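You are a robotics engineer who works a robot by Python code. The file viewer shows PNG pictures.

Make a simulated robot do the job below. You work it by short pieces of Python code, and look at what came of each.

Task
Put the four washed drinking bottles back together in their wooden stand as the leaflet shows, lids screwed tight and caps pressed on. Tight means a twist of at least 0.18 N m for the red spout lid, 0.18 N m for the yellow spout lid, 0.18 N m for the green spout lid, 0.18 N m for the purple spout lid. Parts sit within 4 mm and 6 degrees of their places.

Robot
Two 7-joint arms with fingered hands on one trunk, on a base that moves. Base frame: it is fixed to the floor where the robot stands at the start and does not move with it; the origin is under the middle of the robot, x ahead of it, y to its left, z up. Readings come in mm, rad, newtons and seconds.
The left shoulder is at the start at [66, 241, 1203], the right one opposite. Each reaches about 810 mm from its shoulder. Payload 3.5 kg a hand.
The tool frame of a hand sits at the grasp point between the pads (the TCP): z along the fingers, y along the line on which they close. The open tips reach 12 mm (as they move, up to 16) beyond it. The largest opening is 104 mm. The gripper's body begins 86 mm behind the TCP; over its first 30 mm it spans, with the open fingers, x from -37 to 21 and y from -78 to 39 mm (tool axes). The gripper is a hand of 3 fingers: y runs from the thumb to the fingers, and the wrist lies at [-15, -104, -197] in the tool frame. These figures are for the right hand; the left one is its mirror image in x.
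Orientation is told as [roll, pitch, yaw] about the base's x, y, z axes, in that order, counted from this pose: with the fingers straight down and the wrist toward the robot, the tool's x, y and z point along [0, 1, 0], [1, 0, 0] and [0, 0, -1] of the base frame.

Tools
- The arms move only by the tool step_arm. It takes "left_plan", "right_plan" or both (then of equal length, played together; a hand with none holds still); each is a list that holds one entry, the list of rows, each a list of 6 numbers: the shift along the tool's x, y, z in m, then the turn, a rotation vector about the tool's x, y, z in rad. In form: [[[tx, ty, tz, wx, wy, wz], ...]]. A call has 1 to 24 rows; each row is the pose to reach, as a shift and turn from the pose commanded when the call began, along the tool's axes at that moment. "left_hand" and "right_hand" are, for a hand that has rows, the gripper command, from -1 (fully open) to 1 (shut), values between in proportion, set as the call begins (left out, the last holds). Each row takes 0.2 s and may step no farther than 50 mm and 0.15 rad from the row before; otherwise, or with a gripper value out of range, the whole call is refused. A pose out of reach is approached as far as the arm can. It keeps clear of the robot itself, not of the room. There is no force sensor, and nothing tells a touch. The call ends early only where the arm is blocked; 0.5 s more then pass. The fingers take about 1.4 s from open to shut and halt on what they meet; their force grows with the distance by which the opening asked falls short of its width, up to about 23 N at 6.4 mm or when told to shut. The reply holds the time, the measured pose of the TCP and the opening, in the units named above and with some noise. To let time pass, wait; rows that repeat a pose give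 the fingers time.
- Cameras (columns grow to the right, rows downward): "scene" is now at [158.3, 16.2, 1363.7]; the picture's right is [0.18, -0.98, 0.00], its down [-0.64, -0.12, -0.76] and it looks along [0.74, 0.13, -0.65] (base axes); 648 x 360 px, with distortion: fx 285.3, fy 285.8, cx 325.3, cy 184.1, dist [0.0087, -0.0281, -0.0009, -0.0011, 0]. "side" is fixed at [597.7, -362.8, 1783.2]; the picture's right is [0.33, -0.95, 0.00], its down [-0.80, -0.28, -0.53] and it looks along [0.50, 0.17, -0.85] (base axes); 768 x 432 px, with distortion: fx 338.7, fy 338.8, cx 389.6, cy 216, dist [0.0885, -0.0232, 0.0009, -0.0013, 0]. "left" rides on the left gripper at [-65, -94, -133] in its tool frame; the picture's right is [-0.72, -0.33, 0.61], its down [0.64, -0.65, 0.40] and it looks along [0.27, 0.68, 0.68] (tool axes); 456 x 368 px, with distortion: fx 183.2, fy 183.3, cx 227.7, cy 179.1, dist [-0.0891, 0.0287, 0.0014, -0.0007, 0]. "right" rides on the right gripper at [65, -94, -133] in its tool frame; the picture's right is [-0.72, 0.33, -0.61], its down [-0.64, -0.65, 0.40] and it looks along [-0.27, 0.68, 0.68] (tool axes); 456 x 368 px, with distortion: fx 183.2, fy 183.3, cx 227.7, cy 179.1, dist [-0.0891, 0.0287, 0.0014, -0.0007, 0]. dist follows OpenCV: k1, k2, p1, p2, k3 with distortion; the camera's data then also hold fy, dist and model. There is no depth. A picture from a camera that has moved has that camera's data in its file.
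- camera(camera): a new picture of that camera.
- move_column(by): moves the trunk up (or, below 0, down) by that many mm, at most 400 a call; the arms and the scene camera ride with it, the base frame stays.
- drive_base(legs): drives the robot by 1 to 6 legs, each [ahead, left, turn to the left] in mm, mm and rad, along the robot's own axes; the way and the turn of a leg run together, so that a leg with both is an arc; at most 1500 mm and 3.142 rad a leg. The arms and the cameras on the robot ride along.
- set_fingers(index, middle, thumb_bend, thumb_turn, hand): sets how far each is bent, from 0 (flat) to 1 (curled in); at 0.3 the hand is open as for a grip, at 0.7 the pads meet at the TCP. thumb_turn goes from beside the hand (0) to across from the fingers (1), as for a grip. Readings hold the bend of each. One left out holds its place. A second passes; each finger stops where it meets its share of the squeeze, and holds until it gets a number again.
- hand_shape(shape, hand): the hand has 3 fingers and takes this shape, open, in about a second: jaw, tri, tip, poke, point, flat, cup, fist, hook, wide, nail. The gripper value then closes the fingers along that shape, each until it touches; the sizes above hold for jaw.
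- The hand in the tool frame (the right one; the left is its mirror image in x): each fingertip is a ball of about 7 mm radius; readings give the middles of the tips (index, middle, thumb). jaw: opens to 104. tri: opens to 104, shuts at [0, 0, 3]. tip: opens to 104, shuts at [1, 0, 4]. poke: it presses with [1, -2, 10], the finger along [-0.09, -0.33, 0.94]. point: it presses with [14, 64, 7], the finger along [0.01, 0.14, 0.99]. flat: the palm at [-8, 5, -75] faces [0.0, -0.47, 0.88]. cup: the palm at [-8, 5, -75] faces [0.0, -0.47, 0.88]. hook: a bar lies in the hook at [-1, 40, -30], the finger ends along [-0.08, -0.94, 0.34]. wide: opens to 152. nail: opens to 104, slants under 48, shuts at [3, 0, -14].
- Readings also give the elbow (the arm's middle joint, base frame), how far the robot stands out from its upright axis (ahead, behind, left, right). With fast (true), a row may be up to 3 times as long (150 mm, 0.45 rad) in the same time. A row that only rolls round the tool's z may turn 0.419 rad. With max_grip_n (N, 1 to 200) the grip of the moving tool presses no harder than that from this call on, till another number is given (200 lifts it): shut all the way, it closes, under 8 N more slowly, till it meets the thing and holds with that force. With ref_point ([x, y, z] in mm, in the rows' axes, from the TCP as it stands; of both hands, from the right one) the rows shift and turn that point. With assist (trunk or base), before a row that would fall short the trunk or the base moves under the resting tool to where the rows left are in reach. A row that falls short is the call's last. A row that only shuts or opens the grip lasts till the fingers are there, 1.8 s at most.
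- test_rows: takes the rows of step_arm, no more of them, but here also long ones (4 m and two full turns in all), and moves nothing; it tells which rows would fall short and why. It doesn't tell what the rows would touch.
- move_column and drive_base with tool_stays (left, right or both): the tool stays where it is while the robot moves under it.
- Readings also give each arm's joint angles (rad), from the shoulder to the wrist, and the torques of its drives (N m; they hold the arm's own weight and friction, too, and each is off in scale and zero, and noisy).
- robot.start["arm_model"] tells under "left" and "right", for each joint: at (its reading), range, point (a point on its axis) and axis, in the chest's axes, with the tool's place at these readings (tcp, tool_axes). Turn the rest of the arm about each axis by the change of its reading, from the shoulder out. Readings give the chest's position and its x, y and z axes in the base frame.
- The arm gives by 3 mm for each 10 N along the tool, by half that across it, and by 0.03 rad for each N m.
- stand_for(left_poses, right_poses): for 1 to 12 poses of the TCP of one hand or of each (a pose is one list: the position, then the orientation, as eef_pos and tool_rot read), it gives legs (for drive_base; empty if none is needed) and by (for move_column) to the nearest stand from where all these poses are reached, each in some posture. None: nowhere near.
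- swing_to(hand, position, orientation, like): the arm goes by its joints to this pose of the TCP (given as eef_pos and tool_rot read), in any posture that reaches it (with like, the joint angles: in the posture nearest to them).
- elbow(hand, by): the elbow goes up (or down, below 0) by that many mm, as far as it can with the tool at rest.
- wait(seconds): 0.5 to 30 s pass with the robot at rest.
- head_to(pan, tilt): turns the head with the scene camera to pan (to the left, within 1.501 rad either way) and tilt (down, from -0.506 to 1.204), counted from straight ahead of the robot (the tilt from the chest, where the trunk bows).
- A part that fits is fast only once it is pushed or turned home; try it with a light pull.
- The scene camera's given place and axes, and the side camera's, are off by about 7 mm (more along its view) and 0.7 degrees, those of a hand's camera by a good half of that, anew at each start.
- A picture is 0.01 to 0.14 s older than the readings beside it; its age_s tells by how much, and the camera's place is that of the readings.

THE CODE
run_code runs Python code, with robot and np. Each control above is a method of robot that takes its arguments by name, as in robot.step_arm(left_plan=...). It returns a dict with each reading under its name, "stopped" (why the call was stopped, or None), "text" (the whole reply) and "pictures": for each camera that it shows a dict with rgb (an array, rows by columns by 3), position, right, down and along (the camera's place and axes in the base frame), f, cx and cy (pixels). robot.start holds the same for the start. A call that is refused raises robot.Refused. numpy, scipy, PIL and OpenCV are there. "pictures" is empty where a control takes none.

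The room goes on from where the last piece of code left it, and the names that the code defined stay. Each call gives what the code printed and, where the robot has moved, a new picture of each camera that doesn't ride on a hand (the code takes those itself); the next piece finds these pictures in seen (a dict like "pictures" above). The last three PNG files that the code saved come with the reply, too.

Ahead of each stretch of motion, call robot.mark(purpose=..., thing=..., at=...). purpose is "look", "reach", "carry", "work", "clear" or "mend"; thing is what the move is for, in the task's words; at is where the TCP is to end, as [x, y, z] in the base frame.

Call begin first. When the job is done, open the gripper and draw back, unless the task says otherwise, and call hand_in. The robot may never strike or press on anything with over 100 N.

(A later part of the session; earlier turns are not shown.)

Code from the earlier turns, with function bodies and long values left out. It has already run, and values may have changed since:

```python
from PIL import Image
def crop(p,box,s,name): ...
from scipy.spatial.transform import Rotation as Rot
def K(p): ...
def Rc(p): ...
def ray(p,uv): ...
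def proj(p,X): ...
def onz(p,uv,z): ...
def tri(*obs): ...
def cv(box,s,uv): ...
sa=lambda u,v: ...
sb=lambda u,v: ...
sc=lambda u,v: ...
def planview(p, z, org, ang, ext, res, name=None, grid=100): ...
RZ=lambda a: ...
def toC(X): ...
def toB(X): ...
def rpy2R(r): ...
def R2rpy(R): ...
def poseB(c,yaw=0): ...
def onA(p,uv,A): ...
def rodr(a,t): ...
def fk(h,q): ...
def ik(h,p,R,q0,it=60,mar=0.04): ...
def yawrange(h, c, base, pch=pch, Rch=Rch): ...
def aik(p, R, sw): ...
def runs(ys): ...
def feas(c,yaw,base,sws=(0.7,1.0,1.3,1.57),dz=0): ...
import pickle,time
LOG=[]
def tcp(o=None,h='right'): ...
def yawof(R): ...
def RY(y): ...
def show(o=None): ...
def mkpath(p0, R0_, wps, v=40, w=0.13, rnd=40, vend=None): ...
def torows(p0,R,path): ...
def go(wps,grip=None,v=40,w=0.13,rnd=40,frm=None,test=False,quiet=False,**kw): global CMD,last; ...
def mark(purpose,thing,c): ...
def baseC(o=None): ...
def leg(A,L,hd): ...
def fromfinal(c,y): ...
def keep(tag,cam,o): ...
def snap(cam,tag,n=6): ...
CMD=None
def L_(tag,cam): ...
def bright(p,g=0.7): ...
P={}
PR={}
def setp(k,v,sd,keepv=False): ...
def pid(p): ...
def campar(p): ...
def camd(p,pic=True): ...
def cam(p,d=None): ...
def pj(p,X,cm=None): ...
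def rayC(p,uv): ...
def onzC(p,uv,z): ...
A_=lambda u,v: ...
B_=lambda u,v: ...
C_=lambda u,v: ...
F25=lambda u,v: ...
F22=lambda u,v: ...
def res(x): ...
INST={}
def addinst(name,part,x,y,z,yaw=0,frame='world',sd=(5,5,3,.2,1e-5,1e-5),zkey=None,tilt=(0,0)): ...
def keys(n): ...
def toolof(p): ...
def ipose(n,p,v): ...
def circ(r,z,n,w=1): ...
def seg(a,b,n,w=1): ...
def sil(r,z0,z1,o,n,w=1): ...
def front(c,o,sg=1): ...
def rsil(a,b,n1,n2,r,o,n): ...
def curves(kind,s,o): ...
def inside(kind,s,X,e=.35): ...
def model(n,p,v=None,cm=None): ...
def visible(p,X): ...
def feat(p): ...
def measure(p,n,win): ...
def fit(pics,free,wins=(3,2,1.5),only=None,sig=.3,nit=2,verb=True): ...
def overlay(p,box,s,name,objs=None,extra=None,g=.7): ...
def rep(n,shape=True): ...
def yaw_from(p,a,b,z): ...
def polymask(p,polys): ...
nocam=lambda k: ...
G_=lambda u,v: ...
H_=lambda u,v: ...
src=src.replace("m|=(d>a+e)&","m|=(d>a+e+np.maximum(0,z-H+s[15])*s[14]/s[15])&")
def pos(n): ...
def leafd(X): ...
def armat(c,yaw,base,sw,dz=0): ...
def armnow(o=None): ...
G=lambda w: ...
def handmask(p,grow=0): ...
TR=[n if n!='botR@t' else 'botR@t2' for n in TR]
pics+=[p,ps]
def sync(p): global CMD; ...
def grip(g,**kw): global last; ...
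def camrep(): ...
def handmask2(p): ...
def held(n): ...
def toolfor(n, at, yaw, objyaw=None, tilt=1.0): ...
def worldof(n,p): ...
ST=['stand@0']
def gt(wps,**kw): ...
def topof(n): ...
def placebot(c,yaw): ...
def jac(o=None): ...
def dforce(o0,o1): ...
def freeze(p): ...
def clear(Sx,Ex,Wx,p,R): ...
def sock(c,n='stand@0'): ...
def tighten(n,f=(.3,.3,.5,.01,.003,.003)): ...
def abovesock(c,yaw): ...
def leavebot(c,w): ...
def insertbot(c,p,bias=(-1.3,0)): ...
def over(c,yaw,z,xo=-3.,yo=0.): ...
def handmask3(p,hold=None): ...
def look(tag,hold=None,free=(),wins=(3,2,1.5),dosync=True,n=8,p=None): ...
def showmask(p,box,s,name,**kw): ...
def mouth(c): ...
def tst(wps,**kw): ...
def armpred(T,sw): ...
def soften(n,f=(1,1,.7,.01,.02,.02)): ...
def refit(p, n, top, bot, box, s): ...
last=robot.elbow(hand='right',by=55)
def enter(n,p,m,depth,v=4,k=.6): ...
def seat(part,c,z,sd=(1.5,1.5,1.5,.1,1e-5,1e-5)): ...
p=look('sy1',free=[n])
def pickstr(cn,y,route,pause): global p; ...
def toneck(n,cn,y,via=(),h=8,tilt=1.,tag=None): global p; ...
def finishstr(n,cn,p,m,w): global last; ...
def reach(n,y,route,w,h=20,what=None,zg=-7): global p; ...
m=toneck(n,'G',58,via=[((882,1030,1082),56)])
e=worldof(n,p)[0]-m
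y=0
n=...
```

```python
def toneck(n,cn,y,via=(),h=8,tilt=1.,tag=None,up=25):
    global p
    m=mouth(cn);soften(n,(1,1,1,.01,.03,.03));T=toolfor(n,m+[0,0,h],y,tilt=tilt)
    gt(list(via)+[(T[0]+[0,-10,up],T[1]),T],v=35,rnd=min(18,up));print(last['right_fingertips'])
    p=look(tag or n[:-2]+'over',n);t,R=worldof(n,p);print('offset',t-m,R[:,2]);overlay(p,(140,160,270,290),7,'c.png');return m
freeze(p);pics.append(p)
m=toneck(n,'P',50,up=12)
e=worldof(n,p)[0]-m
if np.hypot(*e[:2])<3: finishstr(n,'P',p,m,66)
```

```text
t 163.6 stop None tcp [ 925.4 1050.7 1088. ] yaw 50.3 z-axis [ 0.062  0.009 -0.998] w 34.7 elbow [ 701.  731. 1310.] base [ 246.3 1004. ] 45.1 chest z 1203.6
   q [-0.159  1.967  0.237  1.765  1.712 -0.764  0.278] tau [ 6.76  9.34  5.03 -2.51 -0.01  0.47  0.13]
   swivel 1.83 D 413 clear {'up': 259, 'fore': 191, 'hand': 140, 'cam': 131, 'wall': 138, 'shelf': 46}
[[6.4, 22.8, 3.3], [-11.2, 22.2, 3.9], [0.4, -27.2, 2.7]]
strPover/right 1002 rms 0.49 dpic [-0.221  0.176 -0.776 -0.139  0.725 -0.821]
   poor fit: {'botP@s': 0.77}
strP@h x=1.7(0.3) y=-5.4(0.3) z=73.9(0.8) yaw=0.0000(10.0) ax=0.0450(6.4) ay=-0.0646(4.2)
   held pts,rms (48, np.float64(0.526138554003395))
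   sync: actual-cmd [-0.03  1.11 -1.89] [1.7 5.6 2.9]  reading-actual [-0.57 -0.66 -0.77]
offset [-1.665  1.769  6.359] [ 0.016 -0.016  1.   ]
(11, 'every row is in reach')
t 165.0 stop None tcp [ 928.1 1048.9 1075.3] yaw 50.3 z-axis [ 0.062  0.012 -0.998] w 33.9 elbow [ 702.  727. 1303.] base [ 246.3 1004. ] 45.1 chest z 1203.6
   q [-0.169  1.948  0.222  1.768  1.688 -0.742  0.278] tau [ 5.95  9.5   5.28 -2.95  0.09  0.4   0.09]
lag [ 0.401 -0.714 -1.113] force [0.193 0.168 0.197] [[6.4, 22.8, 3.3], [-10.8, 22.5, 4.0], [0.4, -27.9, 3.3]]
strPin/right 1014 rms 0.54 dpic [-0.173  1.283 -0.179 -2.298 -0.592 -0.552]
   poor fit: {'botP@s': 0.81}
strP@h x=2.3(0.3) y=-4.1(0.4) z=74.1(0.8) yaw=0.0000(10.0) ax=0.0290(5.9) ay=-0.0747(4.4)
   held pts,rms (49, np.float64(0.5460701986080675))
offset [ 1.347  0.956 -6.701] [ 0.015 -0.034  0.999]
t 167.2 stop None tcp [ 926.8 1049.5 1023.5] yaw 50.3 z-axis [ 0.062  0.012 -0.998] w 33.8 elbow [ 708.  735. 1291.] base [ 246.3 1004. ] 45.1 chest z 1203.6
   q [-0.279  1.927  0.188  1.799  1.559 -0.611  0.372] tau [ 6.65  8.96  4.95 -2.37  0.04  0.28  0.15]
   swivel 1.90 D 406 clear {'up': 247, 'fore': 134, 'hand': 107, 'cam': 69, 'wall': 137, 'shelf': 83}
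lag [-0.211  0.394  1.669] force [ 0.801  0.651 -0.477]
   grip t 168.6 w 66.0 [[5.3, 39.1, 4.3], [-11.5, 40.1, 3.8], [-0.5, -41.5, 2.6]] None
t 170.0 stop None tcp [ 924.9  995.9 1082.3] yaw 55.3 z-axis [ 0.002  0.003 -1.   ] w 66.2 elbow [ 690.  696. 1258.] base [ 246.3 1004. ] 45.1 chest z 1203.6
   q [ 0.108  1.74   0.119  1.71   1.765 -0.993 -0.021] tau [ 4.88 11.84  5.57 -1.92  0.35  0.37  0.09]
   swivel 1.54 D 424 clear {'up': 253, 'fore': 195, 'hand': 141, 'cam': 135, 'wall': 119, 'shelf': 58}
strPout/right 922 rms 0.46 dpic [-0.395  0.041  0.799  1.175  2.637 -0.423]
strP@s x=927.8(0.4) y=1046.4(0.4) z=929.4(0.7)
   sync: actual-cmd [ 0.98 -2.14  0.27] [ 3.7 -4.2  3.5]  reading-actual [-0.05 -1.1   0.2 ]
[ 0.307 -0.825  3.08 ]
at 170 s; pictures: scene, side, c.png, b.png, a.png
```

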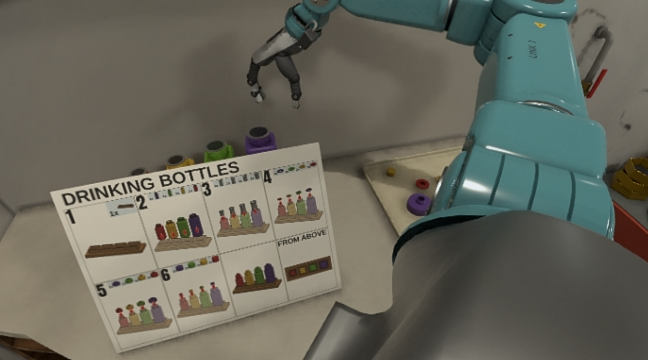

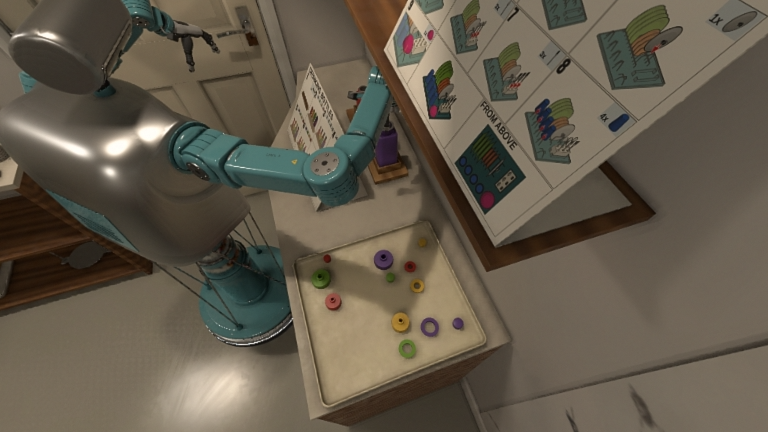

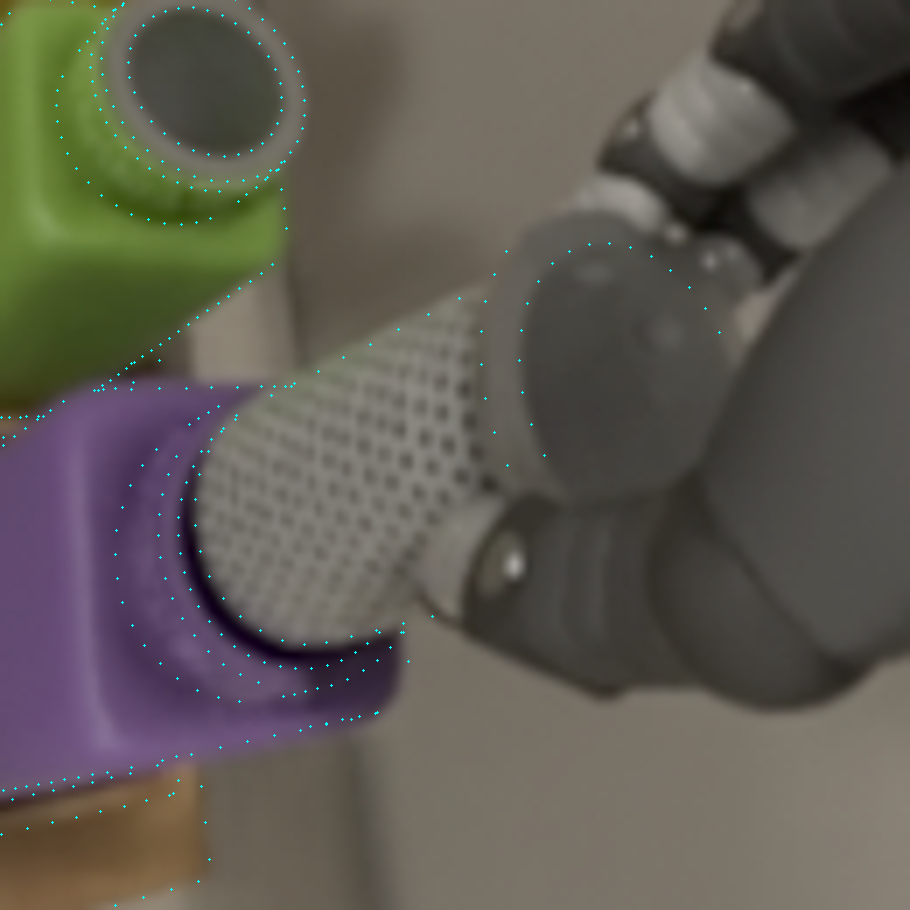

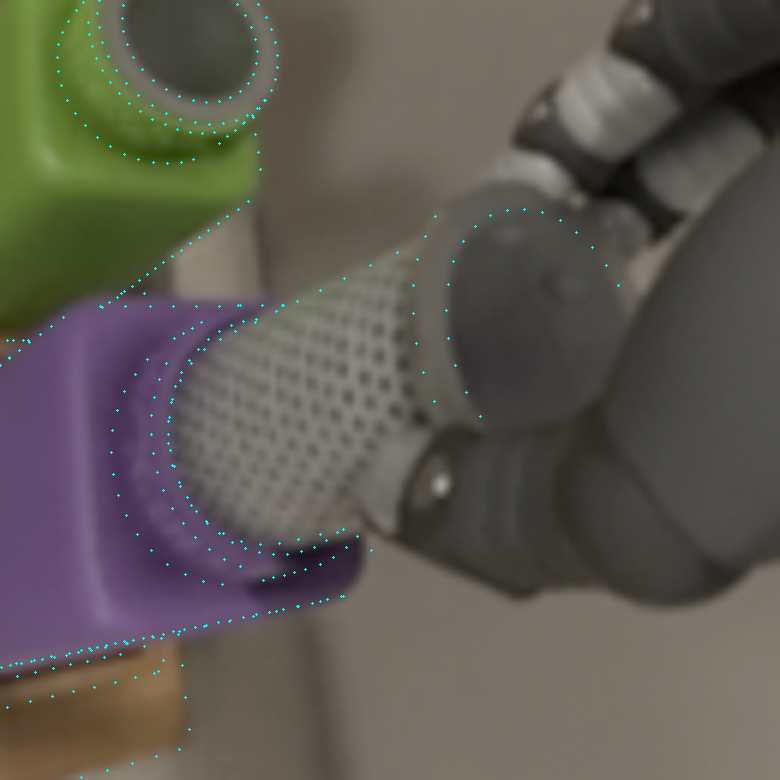

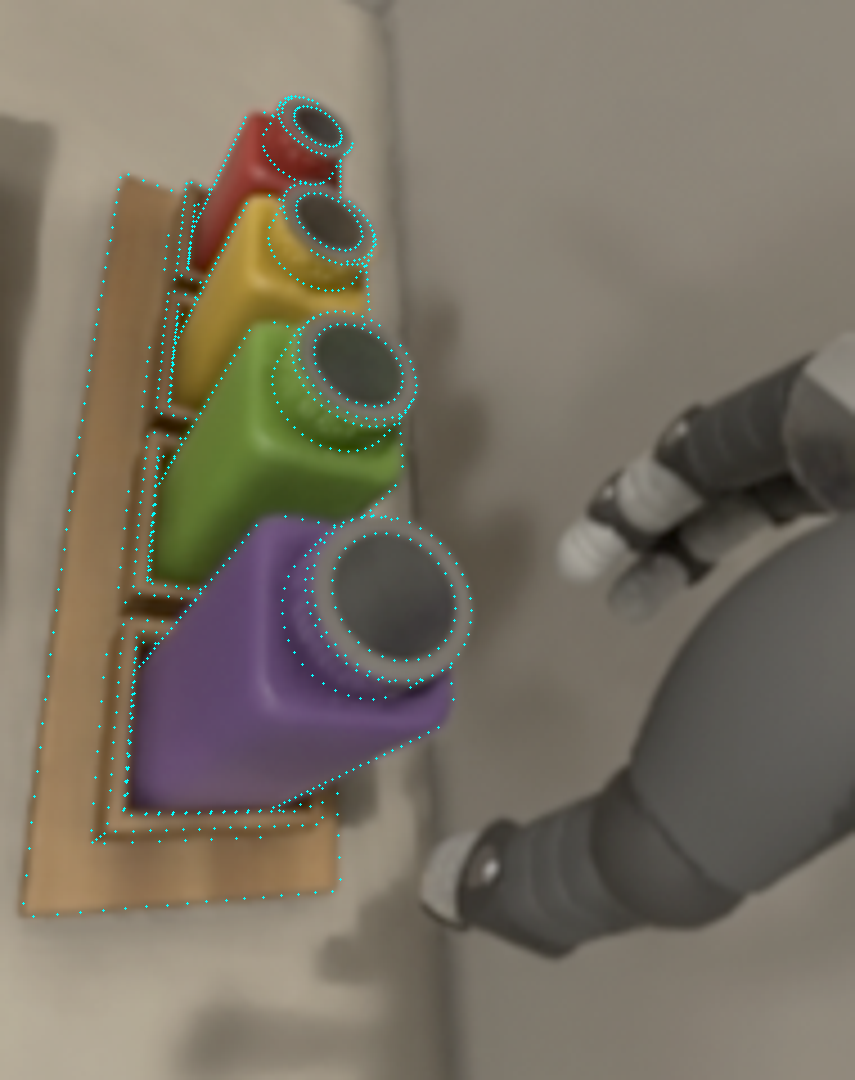

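```python
for c in'RYGP':
    n='str%s@s'%c
    for k in'xyz':PR[n+'.'+k]=(P[n+'.'+k],3)
    PR['ring%s.H'%c]=(5,.5)
sub=[x for x in pics if x['tag'] not in('r2','y2','g2','p2','r4','Yover','Gover','Pover') and pid(x) not in('w0/scene','r1/scene')]
for x in sub:
    x['skip']=[n for n in x['objs'] if INST[n]['frame']=='hand']
print(len(sub));t0=time.time();fit(sub,lambda k:True,wins=(1.4,1.2),verb=False);print(time.time()-t0)
print(P['tray.z'],P['floor.z']);camrep();sync(pics[-1])
for n in ST+TR:rep(n)
for c in'RYGP':print(c,mouth(c),pos('str%s@s'%c)+[0,0,P['str%s.H'%c]]-mouth(c))
```

```text
29
48.10143184661865
804.3775918924338 824.546323279102
right [(np.float64(-0.5617), 0.6759), (np.float64(0.8718), 0.4954), (np.float64(1.2), 0.705), (np.float64(-0.0019), 0.0005), (np.float64(0.0037), 0.0005), (np.float64(0.0005), 0.0005)]
   sync: actual-cmd [ 0.04 -0.03  0.26] [-0.   0.5 -0.4]  reading-actual [-0.09 -1.07 -0.06]
stand@0 x=928.3(0.4) z=803.6(1.0) yaw=-0.0085(0.7) w=64.8(0.1) l0=-198.9(0.4) l1=200.7(0.5) hb=18.4(0.3) H=51.6(0.3) t=7.2(0.0) sR=28.1(0.1) yR=141.5(0.4) sY=31.0(0.1) yY=56.3(0.4) sG=33.5(0.0) yG=-34.3(0.4) sP=36.0(0.1) yP=-129.9(0.4) c=1.8(0.1) hc=7.7(0.1)
botR@s x=930.5(0.4) y=1320.7(0.4) z=824.5(1.0) yaw=0.0055(5.9) a=25.3(0.1) rc=5.4(0.3) hb=103.6(0.3) H=124.5(0.2) ro=18.3(0.1) ri=15.1(0.1)
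botY@s x=929.4(0.4) y=1234.1(0.4) z=824.5(1.0) yaw=0.0006(3.8) a=28.0(0.1) rc=5.7(0.2) hb=125.4(0.2) H=144.5(0.2) ro=21.0(0.1) ri=17.5(0.0)
botG@s x=928.8(0.4) y=1143.8(0.4) z=824.5(1.0) yaw=-0.0055(3.0) a=30.3(0.1) rc=5.7(0.3) hb=145.2(0.2) H=164.3(0.2) ro=23.5(0.0) ri=20.1(0.0)
botP@s x=927.5(0.4) y=1047.7(0.4) z=824.5(1.0) yaw=-0.0185(3.1) a=32.5(0.1) rc=5.9(0.2) hb=166.4(0.2) H=184.4(0.2) ro=26.0(0.0) ri=22.6(0.0)
strR@s x=931.6(0.5) y=1319.6(0.5) z=910.5(1.0) ro=18.1(0.1) rb=13.9(0.1) ri=12.4(0.0) H=40.3(0.2)
strY@s x=928.0(0.4) y=1233.7(0.5) z=915.8(1.0) ro=20.6(0.1) rb=16.4(0.1) ri=14.9(0.0) H=54.9(0.2)
strG@s x=929.6(0.5) y=1144.4(0.5) z=922.7(1.1) ro=23.1(0.1) rb=18.9(0.1) ri=17.4(0.1) H=68.5(0.2)
strP@s x=927.8(0.7) y=1046.7(0.6) z=929.2(1.3) ro=25.6(0.1) rb=21.1(0.1) ri=20.0(0.1) H=82.6(0.2)
lidR@t x=610.5(0.3) y=605.3(0.3) z=804.4(1.0) ro=22.5(0.0) hb=20.3(0.2) H=33.5(0.3) rs=7.0(0.1) rsi=4.2(0.1)
lidY@t x=773.7(0.4) y=483.4(0.4) z=804.4(1.0) ro=24.9(0.1) hb=20.2(0.4) H=33.3(0.4) rs=8.1(0.1) rsi=4.5(0.2)
lidG@t x=592.7(0.3) y=685.3(0.3) z=804.4(1.0) ro=27.7(0.1) hb=20.3(0.2) H=33.6(0.2) rs=8.9(0.1) rsi=6.3(0.1)
lidP@t x=791.8(0.3) y=682.2(0.4) z=804.4(1.0) ro=30.1(0.1) hb=19.9(0.2) H=33.2(0.3) rs=10.0(0.1) rsi=7.4(0.1)
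capR@t x=626.8(0.3) y=746.7(0.3) z=804.4(1.0) ro=11.0(0.1) H=16.1(0.2)
capY@t x=930.9(0.4) y=698.5(0.4) z=804.4(1.0) ro=12.1(0.1) H=14.8(0.3)
capG@t x=792.4(0.4) y=620.1(0.4) z=804.4(1.0) ro=13.4(0.1) H=14.9(0.3)
capP@t x=926.5(0.5) y=428.5(0.4) z=804.4(1.0) ro=14.1(0.1) H=14.6(0.4)
ringR@t x=863.4(0.4) y=633.6(0.4) z=804.4(1.0) ro=17.8(0.1) ri=8.1(0.1) H=6.7(0.2)
ringY@t x=860.9(0.4) y=568.3(0.4) z=804.4(1.0) ro=19.8(0.1) ri=11.1(0.1) H=7.1(0.2)
ringG@t x=768.2(0.4) y=414.5(0.4) z=804.4(1.0) ro=22.7(0.1) ri=12.7(0.1) H=6.6(0.3)
ringP@t x=848.8(0.4) y=445.6(0.4) z=804.4(1.0) ro=25.2(0.1) ri=15.3(0.1) H=6.3(0.3)
R [ 930.549 1320.724  949.042] [ 1.021 -1.096  1.74 ]
Y [ 929.41  1234.145  969.014] [-1.376 -0.414  1.719]
G [ 928.806 1143.815  988.856] [0.753 0.577 2.355]
P [ 927.475 1047.722 1008.928] [ 0.333 -1.049  2.954]
at 170 s; pictures: none, as the robot has not moved
```

```python
y=40
reach('ringR@t',y,[((915,900,1050),50)],47,h=20,what='red ring',zg=5)
print(last['right_fingertips'])
```

```text
t 173.2 stop None tcp [861.9 637.5 828.7] yaw 40.0 z-axis [-0.002 -0.004 -1.   ] w 46.7 elbow [ 551.  595. 1173.] base [ 246.4 1004.1] 45.1 chest z 1206.8
   q [ 1.773  2.117 -2.22   1.316  2.442 -0.627 -1.272] tau [-1.15 -1.55  4.45 -1.45  0.65  0.07  0.13]
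   swivel 1.90 D 494 clear {'up': 298, 'fore': 334, 'hand': 307, 'cam': 287, 'wall': 206, 'shelf': 267}
ringRpre/right 322 rms 0.46 dpic [ 0.589 -0.755  1.556  2.741  1.968  2.459]
   poor fit: {'ringY@t': 0.66}
ringR@t x=863.6(0.2) y=633.7(0.1) z=804.4(1.0)
   sync: actual-cmd [ 0.24  1.19 -0.92] [-1.3  1.4 -1.2]  reading-actual [ 0.22  0.41 -1.43]
moved [0.201 0.042 0.   ]
[[5.2, 30.1, 4.4], [-11.2, 30.5, 4.1], [0.1, -31.0, 2.6]]
at 173 s; pictures: scene, side, b.png
```

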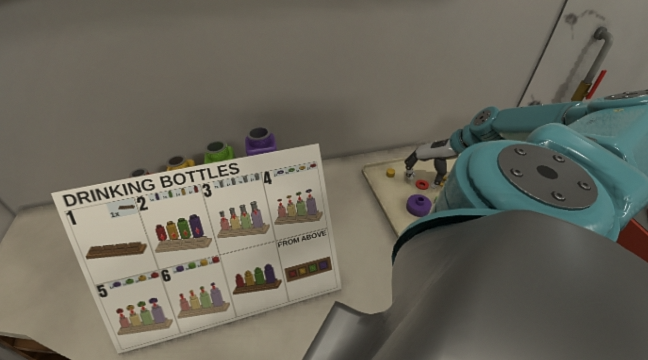

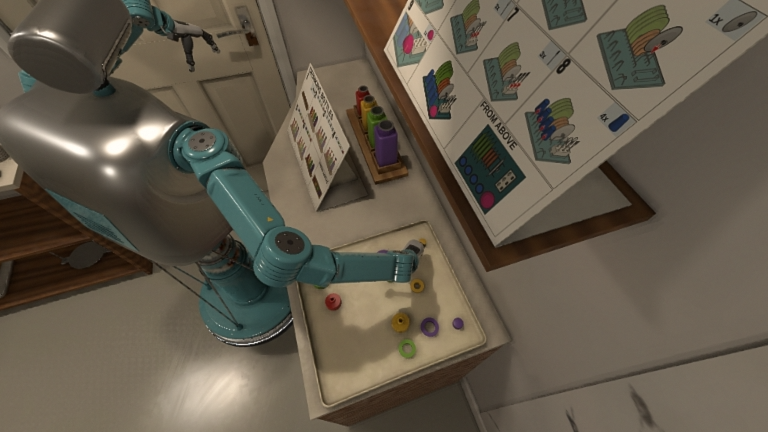

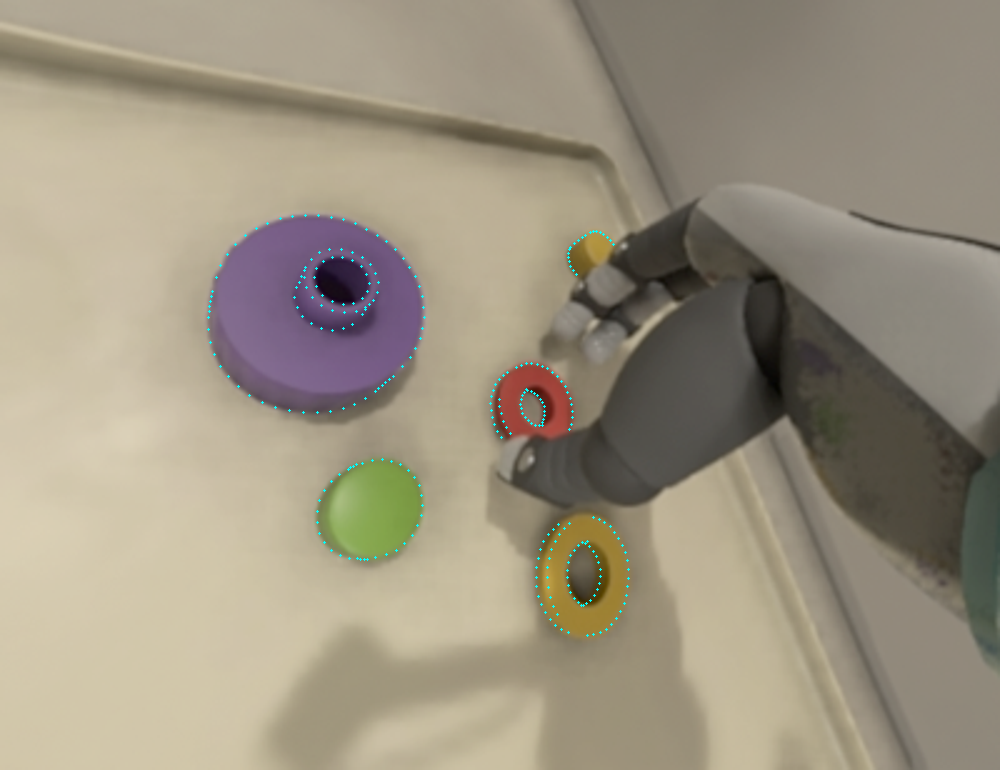

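```python
def RYp(y,a=-.021): return RY(y)@Rot.from_rotvec([a,0,0]).as_matrix()
n='ringR@t';c=pos(n);o0=last
go([(over(c,y,822,-2.5,0),RYp(y)),(over(c,y,815,-2.5,0),RYp(y))],v=5,rnd=1)
print('lag',tcp()[0]-CMD[0],'force',dforce(o0,last),last['right_fingertips'])
p=look('rr2',dosync=False);print(toolof(p)[0]-CMD[0],toolof(p)[0])
overlay(p,(160,150,280,270),8,'a.png');
```

```text
t 174.4 stop None tcp [859.8 636.5 817.5] yaw 40.0 z-axis [ 0.012  0.009 -1.   ] w 46.8 elbow [ 555.  598. 1161.] base [ 246.3 1004. ] 45.1 chest z 1206.6
   q [ 1.854  2.126 -2.285  1.283  2.454 -0.63  -1.319] tau [-1.26 -2.54  3.5  -1.64  0.43 -0.13  0.09]
lag [-2.151  0.906  2.5  ] force [-0.193 -0.745  3.763] [[5.2, 30.1, 4.4], [-11.2, 30.5, 4.1], [0.1, -31.0, 2.6]]
rr2/right 310 rms 0.49 dpic [-0.277  0.75   0.683  0.254  0.444  2.754]
   poor fit: {'ringR@t': 0.62}
[-2.027  0.496  1.886] [859.95  636.063 816.886]
at 174 s; pictures: scene, side, a.png
```

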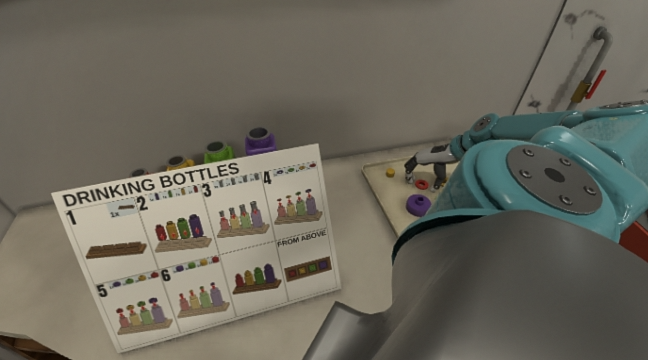

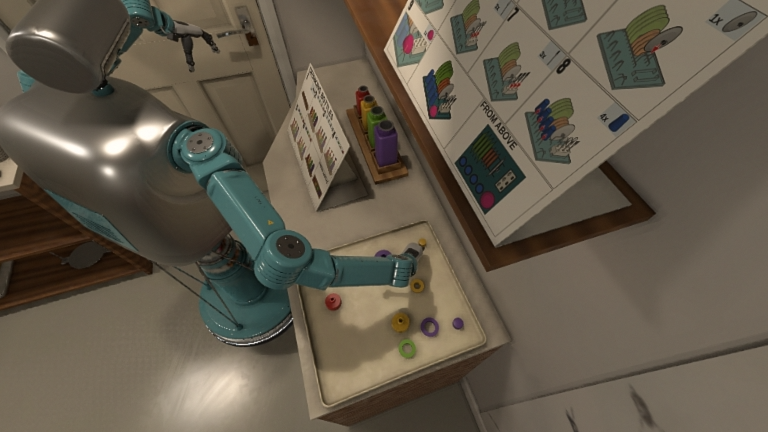

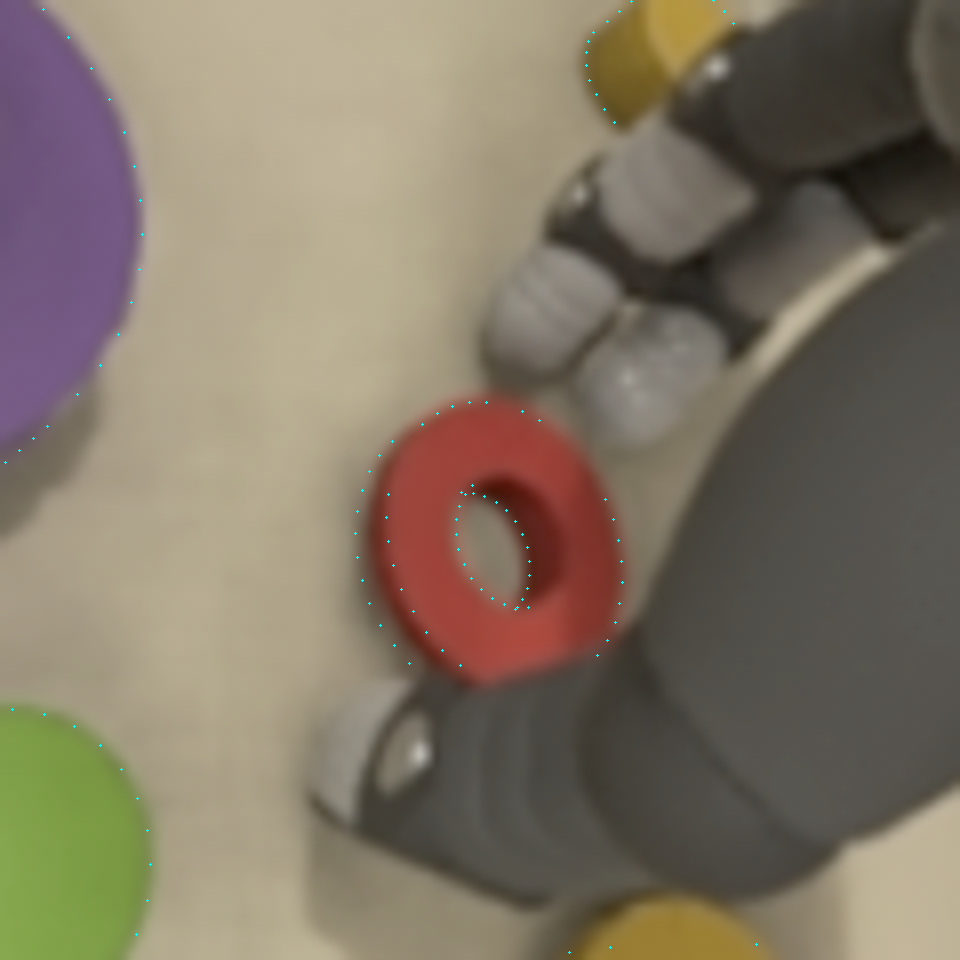

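```python
grip(1.0,max_grip_n=5)
mark('carry','red ring',mouth('R')+[0,0,13])
p=snap('right','rr3');p['objs']=TR;p['mask']=handmask3(p);overlay(p,(160,150,280,270),7,'b.png',objs=[])
go([(CMD[0]+[0,0,32],CMD[1])],v=10);print(last['right_fingertips'])
for j,cn in enumerate('RYGP'):setp('ring%s.H'%cn,5,.2)
h='ringR@h';addinst(h,'ringR',-2.5,0,11,frame='hand',sd=(2,2,1.5,.1,.1,.1));TR.remove(n)
p=look('rr4',h,wins=(4,3,2,1.5));showmask(p,(160,150,280,270),7,'a.png')
```

```text
grip t 176.1 w 27.2 [[6.4, 18.3, 3.8], [-10.8, 20.3, 3.9], [-0.1, -25.0, 3.1]] None
t 177.4 stop None tcp [859.4 634.5 848. ] yaw 40.0 z-axis [ 0.012  0.009 -1.   ] w 27.6 elbow [ 547.  593. 1184.] base [ 246.3 1004. ] 45.1 chest z 1206.5
   q [ 1.735  2.15  -2.145  1.351  2.423 -0.653 -1.248] tau [-1.6  -1.24  4.76 -1.62  0.61 -0.1   0.14]
[[6.4, 18.3, 3.8], [-10.8, 20.3, 3.9], [-0.1, -25.0, 3.1]]
rr4/right 339 rms 0.57 dpic [-1.629  1.046 -0.049  0.488 -2.244  4.595]
   poor fit: {'ringY@t': 0.89}
ringR@h x=-5.3(0.6) y=-0.6(0.8) z=11.9(1.1) ax=0.0944(31.1) ay=0.0016(23.7)
   held pts,rms (35, np.float64(0.4892534490725071))
   sync: actual-cmd [-1.32 -0.49 -0.09] [-0.2  6.8 -2.2]  reading-actual [-1.24 -0.58  1.09]
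at 177 s; pictures: scene, side, b.png, a.png
```

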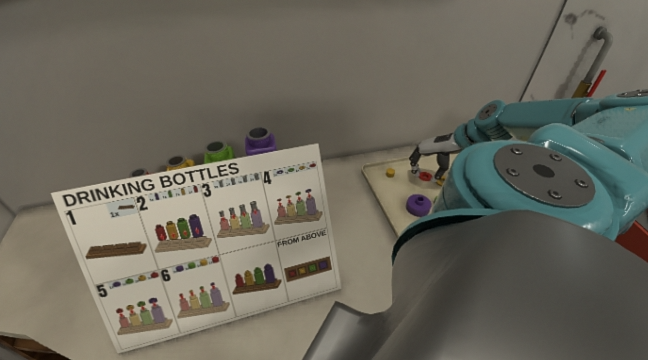

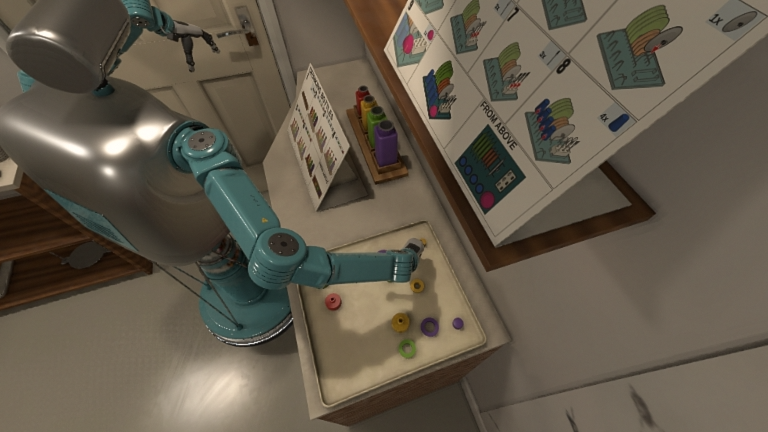

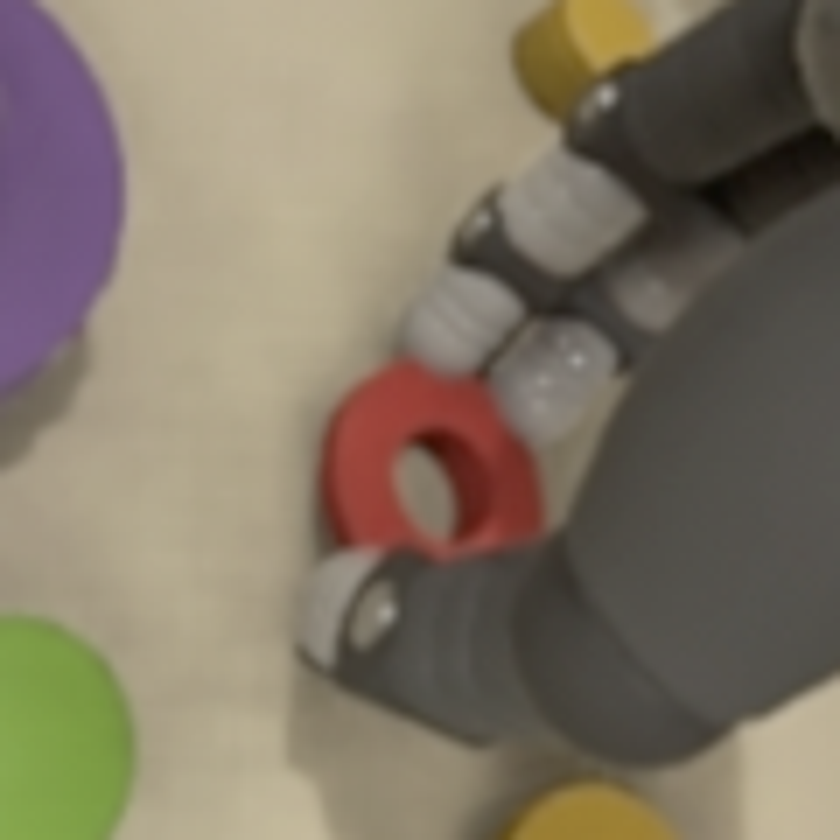

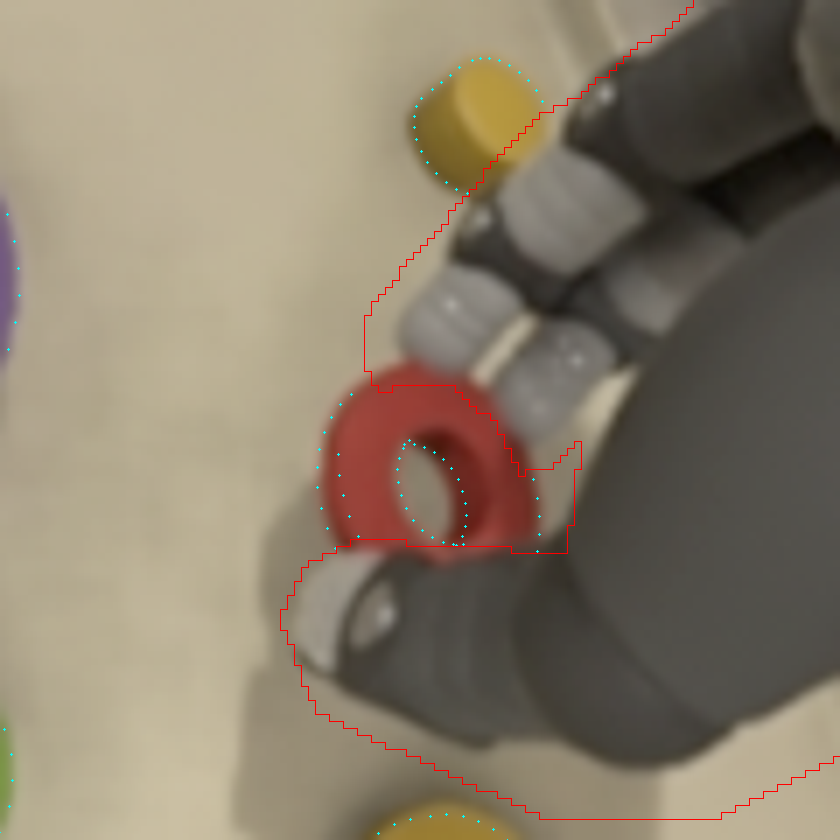

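```python
src=src.replace("front(circ(ri,0,28,.5),o,-1),front(circ(ro,H,40,.3),o)]","front(circ(ri,0,28,.9),o,-1),front(circ(ro,H,40,.4),o),front(circ(ri,H,28,.8),o,-1)]")
exec(src)
setp('ringR.H',6.5,1);setp('ringR.ro',17.2,.6);setp('ringR.ri',8,.6)
addinst(h,'ringR',-5,-.5,12.3,frame='hand',sd=(2,2,.5,.1,.015,.015),tilt=(0.015,0))
p['objs']=TR+[h];p['mask']=handmask3(p,h)
fit([p],lambda k:k.startswith(h) or k.startswith('ringR.'),wins=(2,1.5,1.2),only=[h]);rep(h)
overlay(p,(190,185,250,245),15,'a.png',g=1);overlay(L_('rr2','right'),(190,185,250,245),15,'b.png',objs=[],g=1);
```

```text
rr4/right 51 rms 0.62 dpic [-1.629  1.046 -0.049  0.488 -2.244  4.595]
ringR@h x=-4.5(0.4) y=-0.7(0.5) z=12.4(0.5) ax=0.0142(13.9) ay=0.0016(13.3) ro=16.7(0.3) ri=7.9(0.1) H=6.4(0.5)
at 177 s; pictures: a.png, b.png
```

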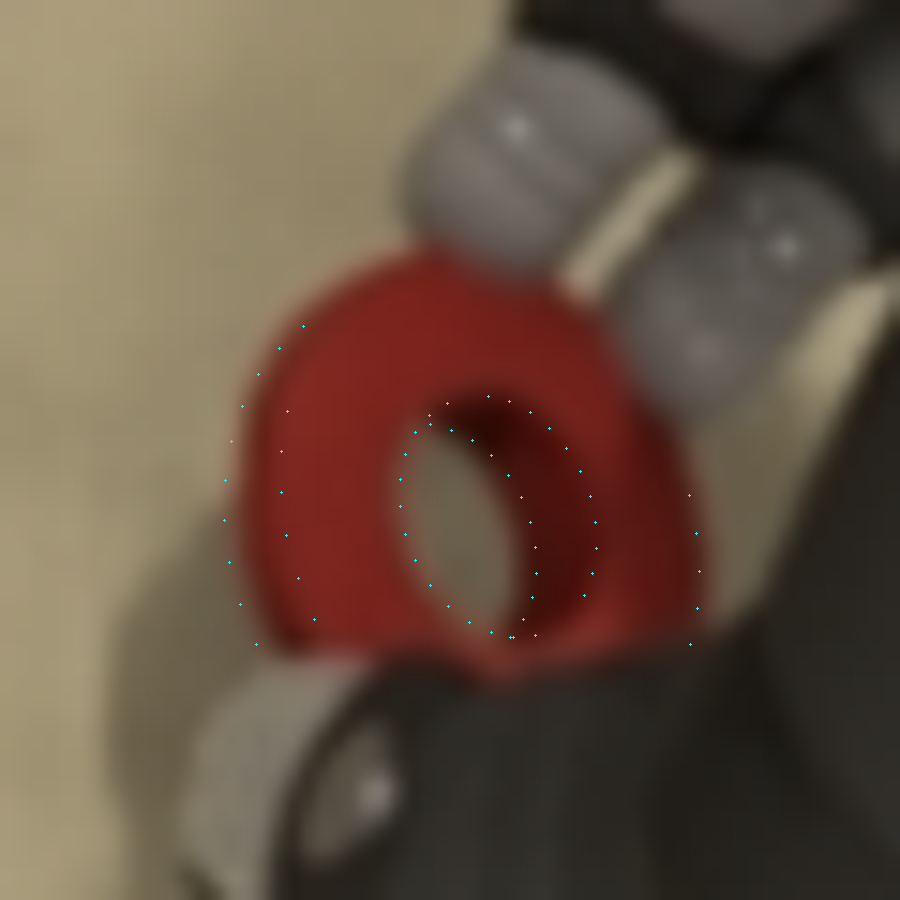

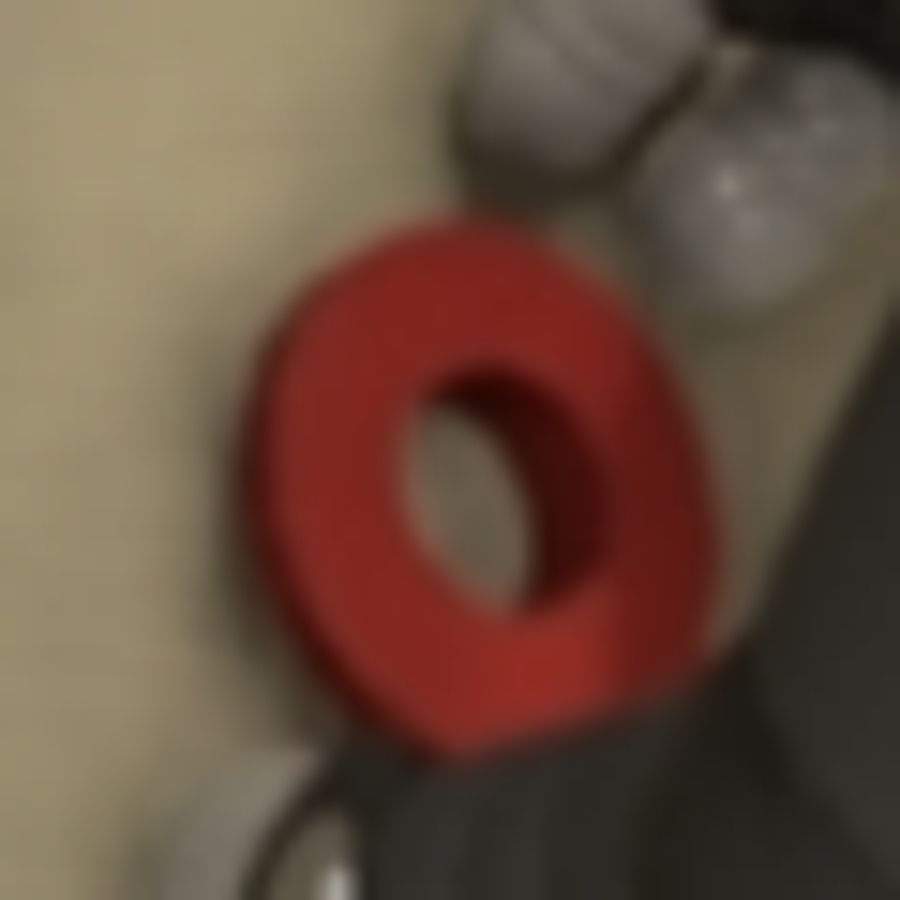

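```python
src=src.replace("ring=['ro','ri','H']","ring=['ro','ri','H','tf']").replace("ro,ri,H=s;return [front(circ(ro,H,40),o,-1),front(circ(ro,0,40),o)","ro,ri,H,tf=s;return [front(circ(ro,H,40),o,-1),front(circ(ro,H-tf,40),o)")
src=src.replace("if kind=='ring':return tb(s[0],s[1],0,s[2])","if kind=='ring':return tb(s[0],s[1],s[2]-s[3],s[2])|tb(s[1]+3,s[1],0,s[2])")
exec(src)
for j,cn in enumerate('RYGP'):
    setp('ring%s.H'%cn,7.5,1);setp('ring%s.tf'%cn,3.5,.7);setp('ring%s.ro'%cn,17.4+2.5*j,.6);setp('ring%s.ri'%cn,8+2.45*j,.6)
rp=[x for x in LOG if x['cam']=='right' and x['tag'] in('mid2','w0','r1','r2','y1','g1','p1','sy1','sr1','strGpre','strPpre','ringRpre','rr2')]
RT=['ring%s@t'%c for c in'RYGP']
for n_ in RT:
    for k in'xy':PR[n_+'.'+k]=(P[n_+'.'+k],2)
setp('ringz',804.6,1.5)
for n_ in RT:INST[n_]['zkey']='ringz'
fit(rp,lambda k:k.startswith('ring') and '@h' not in k and '/' not in k,wins=(1.5,1.2,1.2),only=RT)
for n_ in RT:rep(n_)
addinst(h,'ringR',-4.5,-.5,816.9-P['ringz'],frame='hand',sd=(2,2,.7,.1,.015,.015),tilt=(0.015,0))
fit([p],lambda k:k.startswith(h),wins=(2,1.5,1.2),only=[h]);rep(h)
overlay(p,(190,185,250,245),12,'a.png',g=1);overlay(L_('strGpre','right'),(95,230,195,355),8,'b.png',g=1);
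```

```text
mid2/right 274 rms 0.23 dpic [ 0.12   0.169 -0.594 -0.976 -0.914  0.679]
w0/right 243 rms 0.27 dpic [ 1.131  1.017 -0.322 -0.402 -2.799  0.319]
r1/right 164 rms 0.18 dpic [-0.652  0.762 -0.366  1.931  0.224  0.333]
r2/right 151 rms 0.35 dpic [-0.814 -0.203  0.538  0.555  0.707 -0.424]
y1/right 61 rms 0.24 dpic [ 0.569 -0.566  0.164  0.436 -3.123  0.134]
g1/right 215 rms 0.25 dpic [ 0.49  -0.3   -0.365 -1.796 -2.933  0.719]
p1/right 129 rms 0.34 dpic [ 1.013 -0.043  0.357  1.457  0.974  0.945]
sr1/right 51 rms 0.19 dpic [-0.314 -1.088  0.357  1.725 -1.856  2.666]
sy1/right 136 rms 0.39 dpic [-0.033  0.456  0.108 -2.001  0.612  1.697]
strGpre/right 164 rms 0.24 dpic [-0.153 -0.473  0.129 -0.273 -0.074  0.545]
strPpre/right 222 rms 0.25 dpic [-0.85   0.091  0.923  2.165 -1.3    1.408]
ringRpre/right 133 rms 0.30 dpic [ 0.589 -0.755  1.556  2.741  1.968  2.459]
rr2/right 131 rms 0.39 dpic [-0.277  0.75   0.683  0.254  0.444  2.754]
ringR@t x=863.2(0.1) y=633.6(0.0) ringz=803.7(0.1) ro=17.9(0.0) ri=8.1(0.0) H=7.6(0.2) tf=2.8(0.3)
ringY@t x=860.1(0.1) y=568.8(0.0) ringz=803.7(0.1) ro=20.5(0.0) ri=10.5(0.0) H=7.9(0.2) tf=0.8(0.2)
ringG@t x=767.6(0.1) y=414.6(0.1) ringz=803.7(0.1) ro=22.9(0.1) ri=12.9(0.1) H=7.9(0.2) tf=3.5(0.5)
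ringP@t x=848.5(0.1) y=445.8(0.1) ringz=803.7(0.1) ro=25.6(0.1) ri=15.5(0.1) H=7.3(0.2) tf=3.5(0.4)
rr4/right 53 rms 0.28 dpic [-1.629  1.046 -0.049  0.488 -2.244  4.595]
ringR@h x=-4.2(0.3) y=-0.9(0.4) z=13.7(0.6) ax=0.0208(11.4) ay=-0.0172(11.2) ro=17.9(0.0) ri=8.1(0.0) H=7.6(0.2) tf=2.8(0.3)
at 177 s; pictures: a.png, b.png
```

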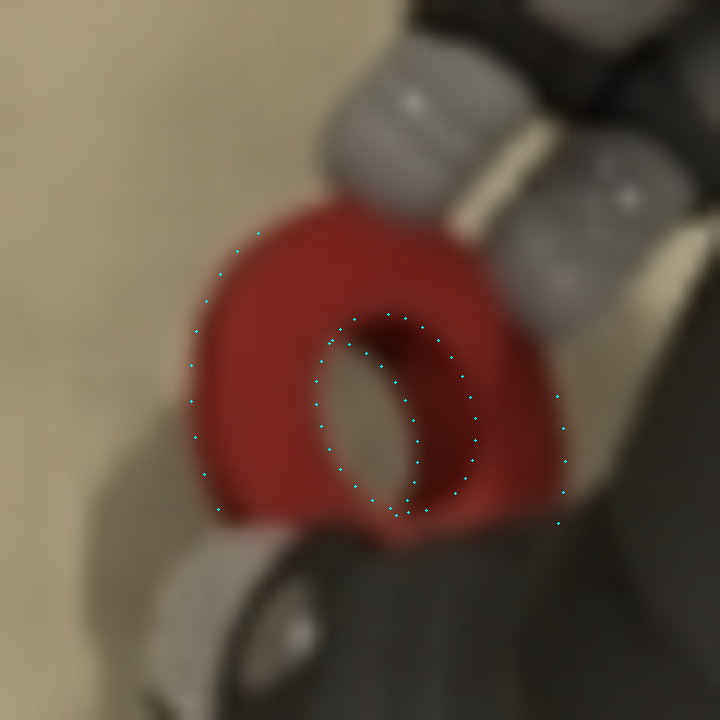

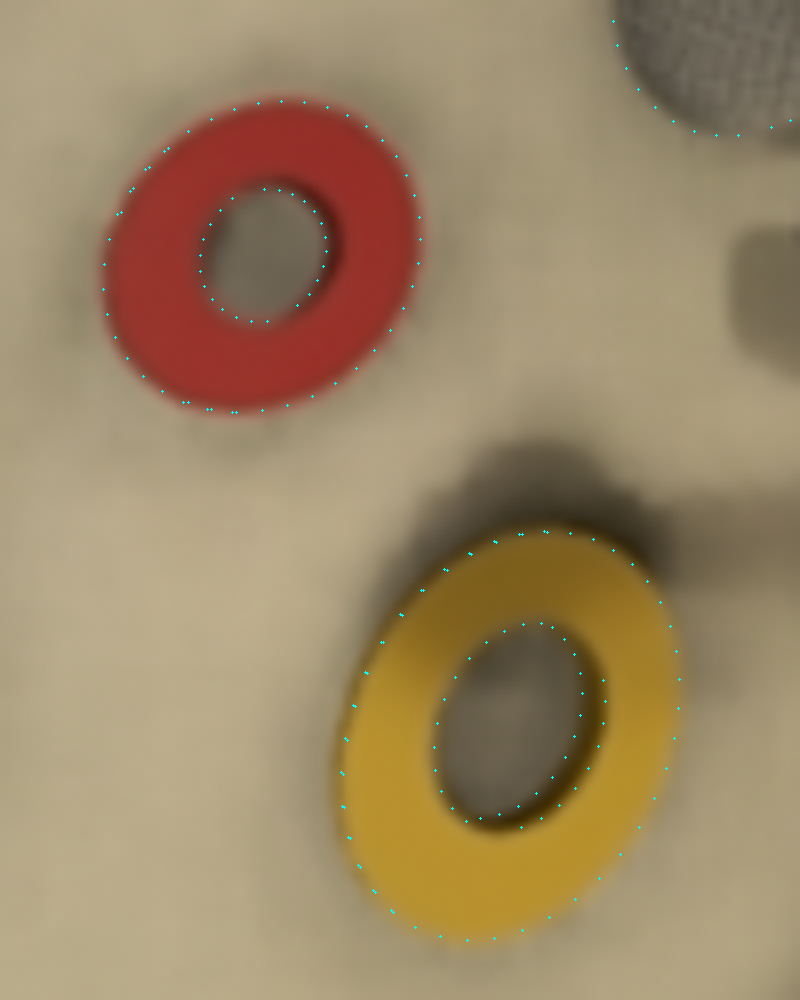

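```python
for j,cn in enumerate('RYGP'):setp('ring%s.tf'%cn,3,.2);setp('ring%s.H'%cn,7.7,.2)
def seatof(cn): return pos('str%s@s'%cn)+[0,0,P['str%s.H'%cn]]
def softring(h): tighten(h,(.8,.8,.6,.01,.02,.02))
def ringover(h,cn,y,hh=7,tag='over'):
    global p
    m=seatof(cn);softring(h);p=look(h[:-2]+tag,h,free=['str%s@s'%cn] if False else ());t,R=worldof(h,p);print('offset',t-m,R[:,2]);overlay(p,(165,165,265,265),9,'a.png',g=.85);return m
y=55;m=seatof('R');T=toolfor(h,m+[0,0,8],y,tilt=.7)
route=[((885,760,940),45),((925,940,1045),52),((927,1130,1042),55),(T[0]+[0,-25,45],T[1])]
print(tst(route+[T]))
gt(route,v=44,rnd=35);print(last['right_fingertips'])
```

```text
(20, 'every row is in reach')
t 181.7 stop None tcp [ 926.2 1297.1 1019. ] yaw 55.0 z-axis [ 0.028  0.006 -1.   ] w 28.0 elbow [ 748.  966. 1138.] base [ 246.3 1004. ] 45.1 chest z 1206.5
   q [ 1.384  0.565 -0.88   1.121  0.932 -1.243  0.202] tau [11.5   1.4   4.34  2.33  0.02  0.46  0.21]
   swivel 0.98 D 522 clear {'up': 35, 'fore': 41, 'hand': 118, 'cam': 74, 'wall': 125, 'shelf': 123}
[[6.4, 18.3, 3.8], [-11.2, 19.8, 2.9], [-1.6, -25.5, 3.4]]
at 182 s; pictures: scene, side
```

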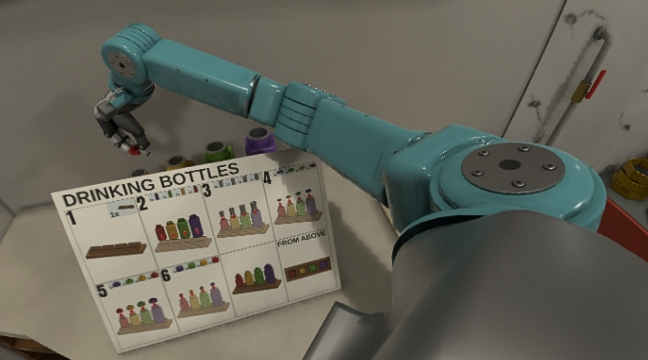

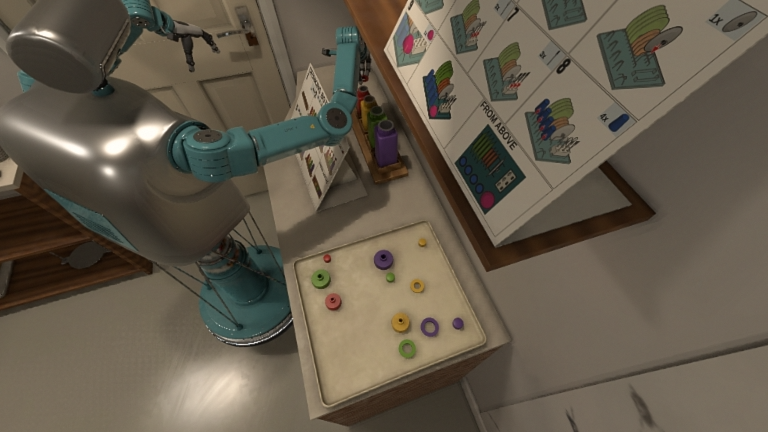

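```python
last=robot.elbow(hand='right',by=55);armnow()
gt([(T[0]+[0,-3,14],T[1]),T],v=25,rnd=8);print(last['right_fingertips'])
m=ringover(h,'R',y)
```

```text
swivel 1.45 D 522 clear {'up': 88, 'fore': 94, 'hand': 117, 'cam': 74, 'wall': 125, 'shelf': 124}
t 184.2 stop None tcp [ 926.2 1322.3  974.7] yaw 55.0 z-axis [ 0.026  0.009 -1.   ] w 28.0 elbow [ 749.  974. 1174.] base [ 246.3 1004. ] 45.1 chest z 1205.4
   q [ 1.578  0.555 -1.443  0.974  1.248 -0.925  0.304] tau [12.45  0.68  4.34 -0.23  0.09  0.33  0.11]
   swivel 1.46 D 540 clear {'up': 68, 'fore': 69, 'hand': 99, 'cam': 39, 'wall': 125, 'shelf': 166}
[[6.4, 18.3, 3.8], [-11.2, 19.8, 2.9], [-0.1, -25.8, 2.8]]
ringRover/right 557 rms 0.60 dpic [ 0.935  0.097  0.521  1.335 -2.358 -0.909]
   poor fit: {'botR@s': 0.65, 'botY@s': 0.62, 'strR@s': 0.98}
ringR@h x=-5.0(0.3) y=-0.9(0.4) z=13.0(0.5) yaw=0.0000(10.0) ax=0.0157(14.8) ay=0.0004(13.6)
   held pts,rms (53, np.float64(0.4876137243826281))
   sync: actual-cmd [-2.12 -0.22  0.83] [ 1.9 -7.   2. ]  reading-actual [-0.03 -0.2   1.47]
offset [-1.371 -0.649  9.465] [-0.017  0.006  1.   ]
at 184 s; pictures: scene, side, a.png
```

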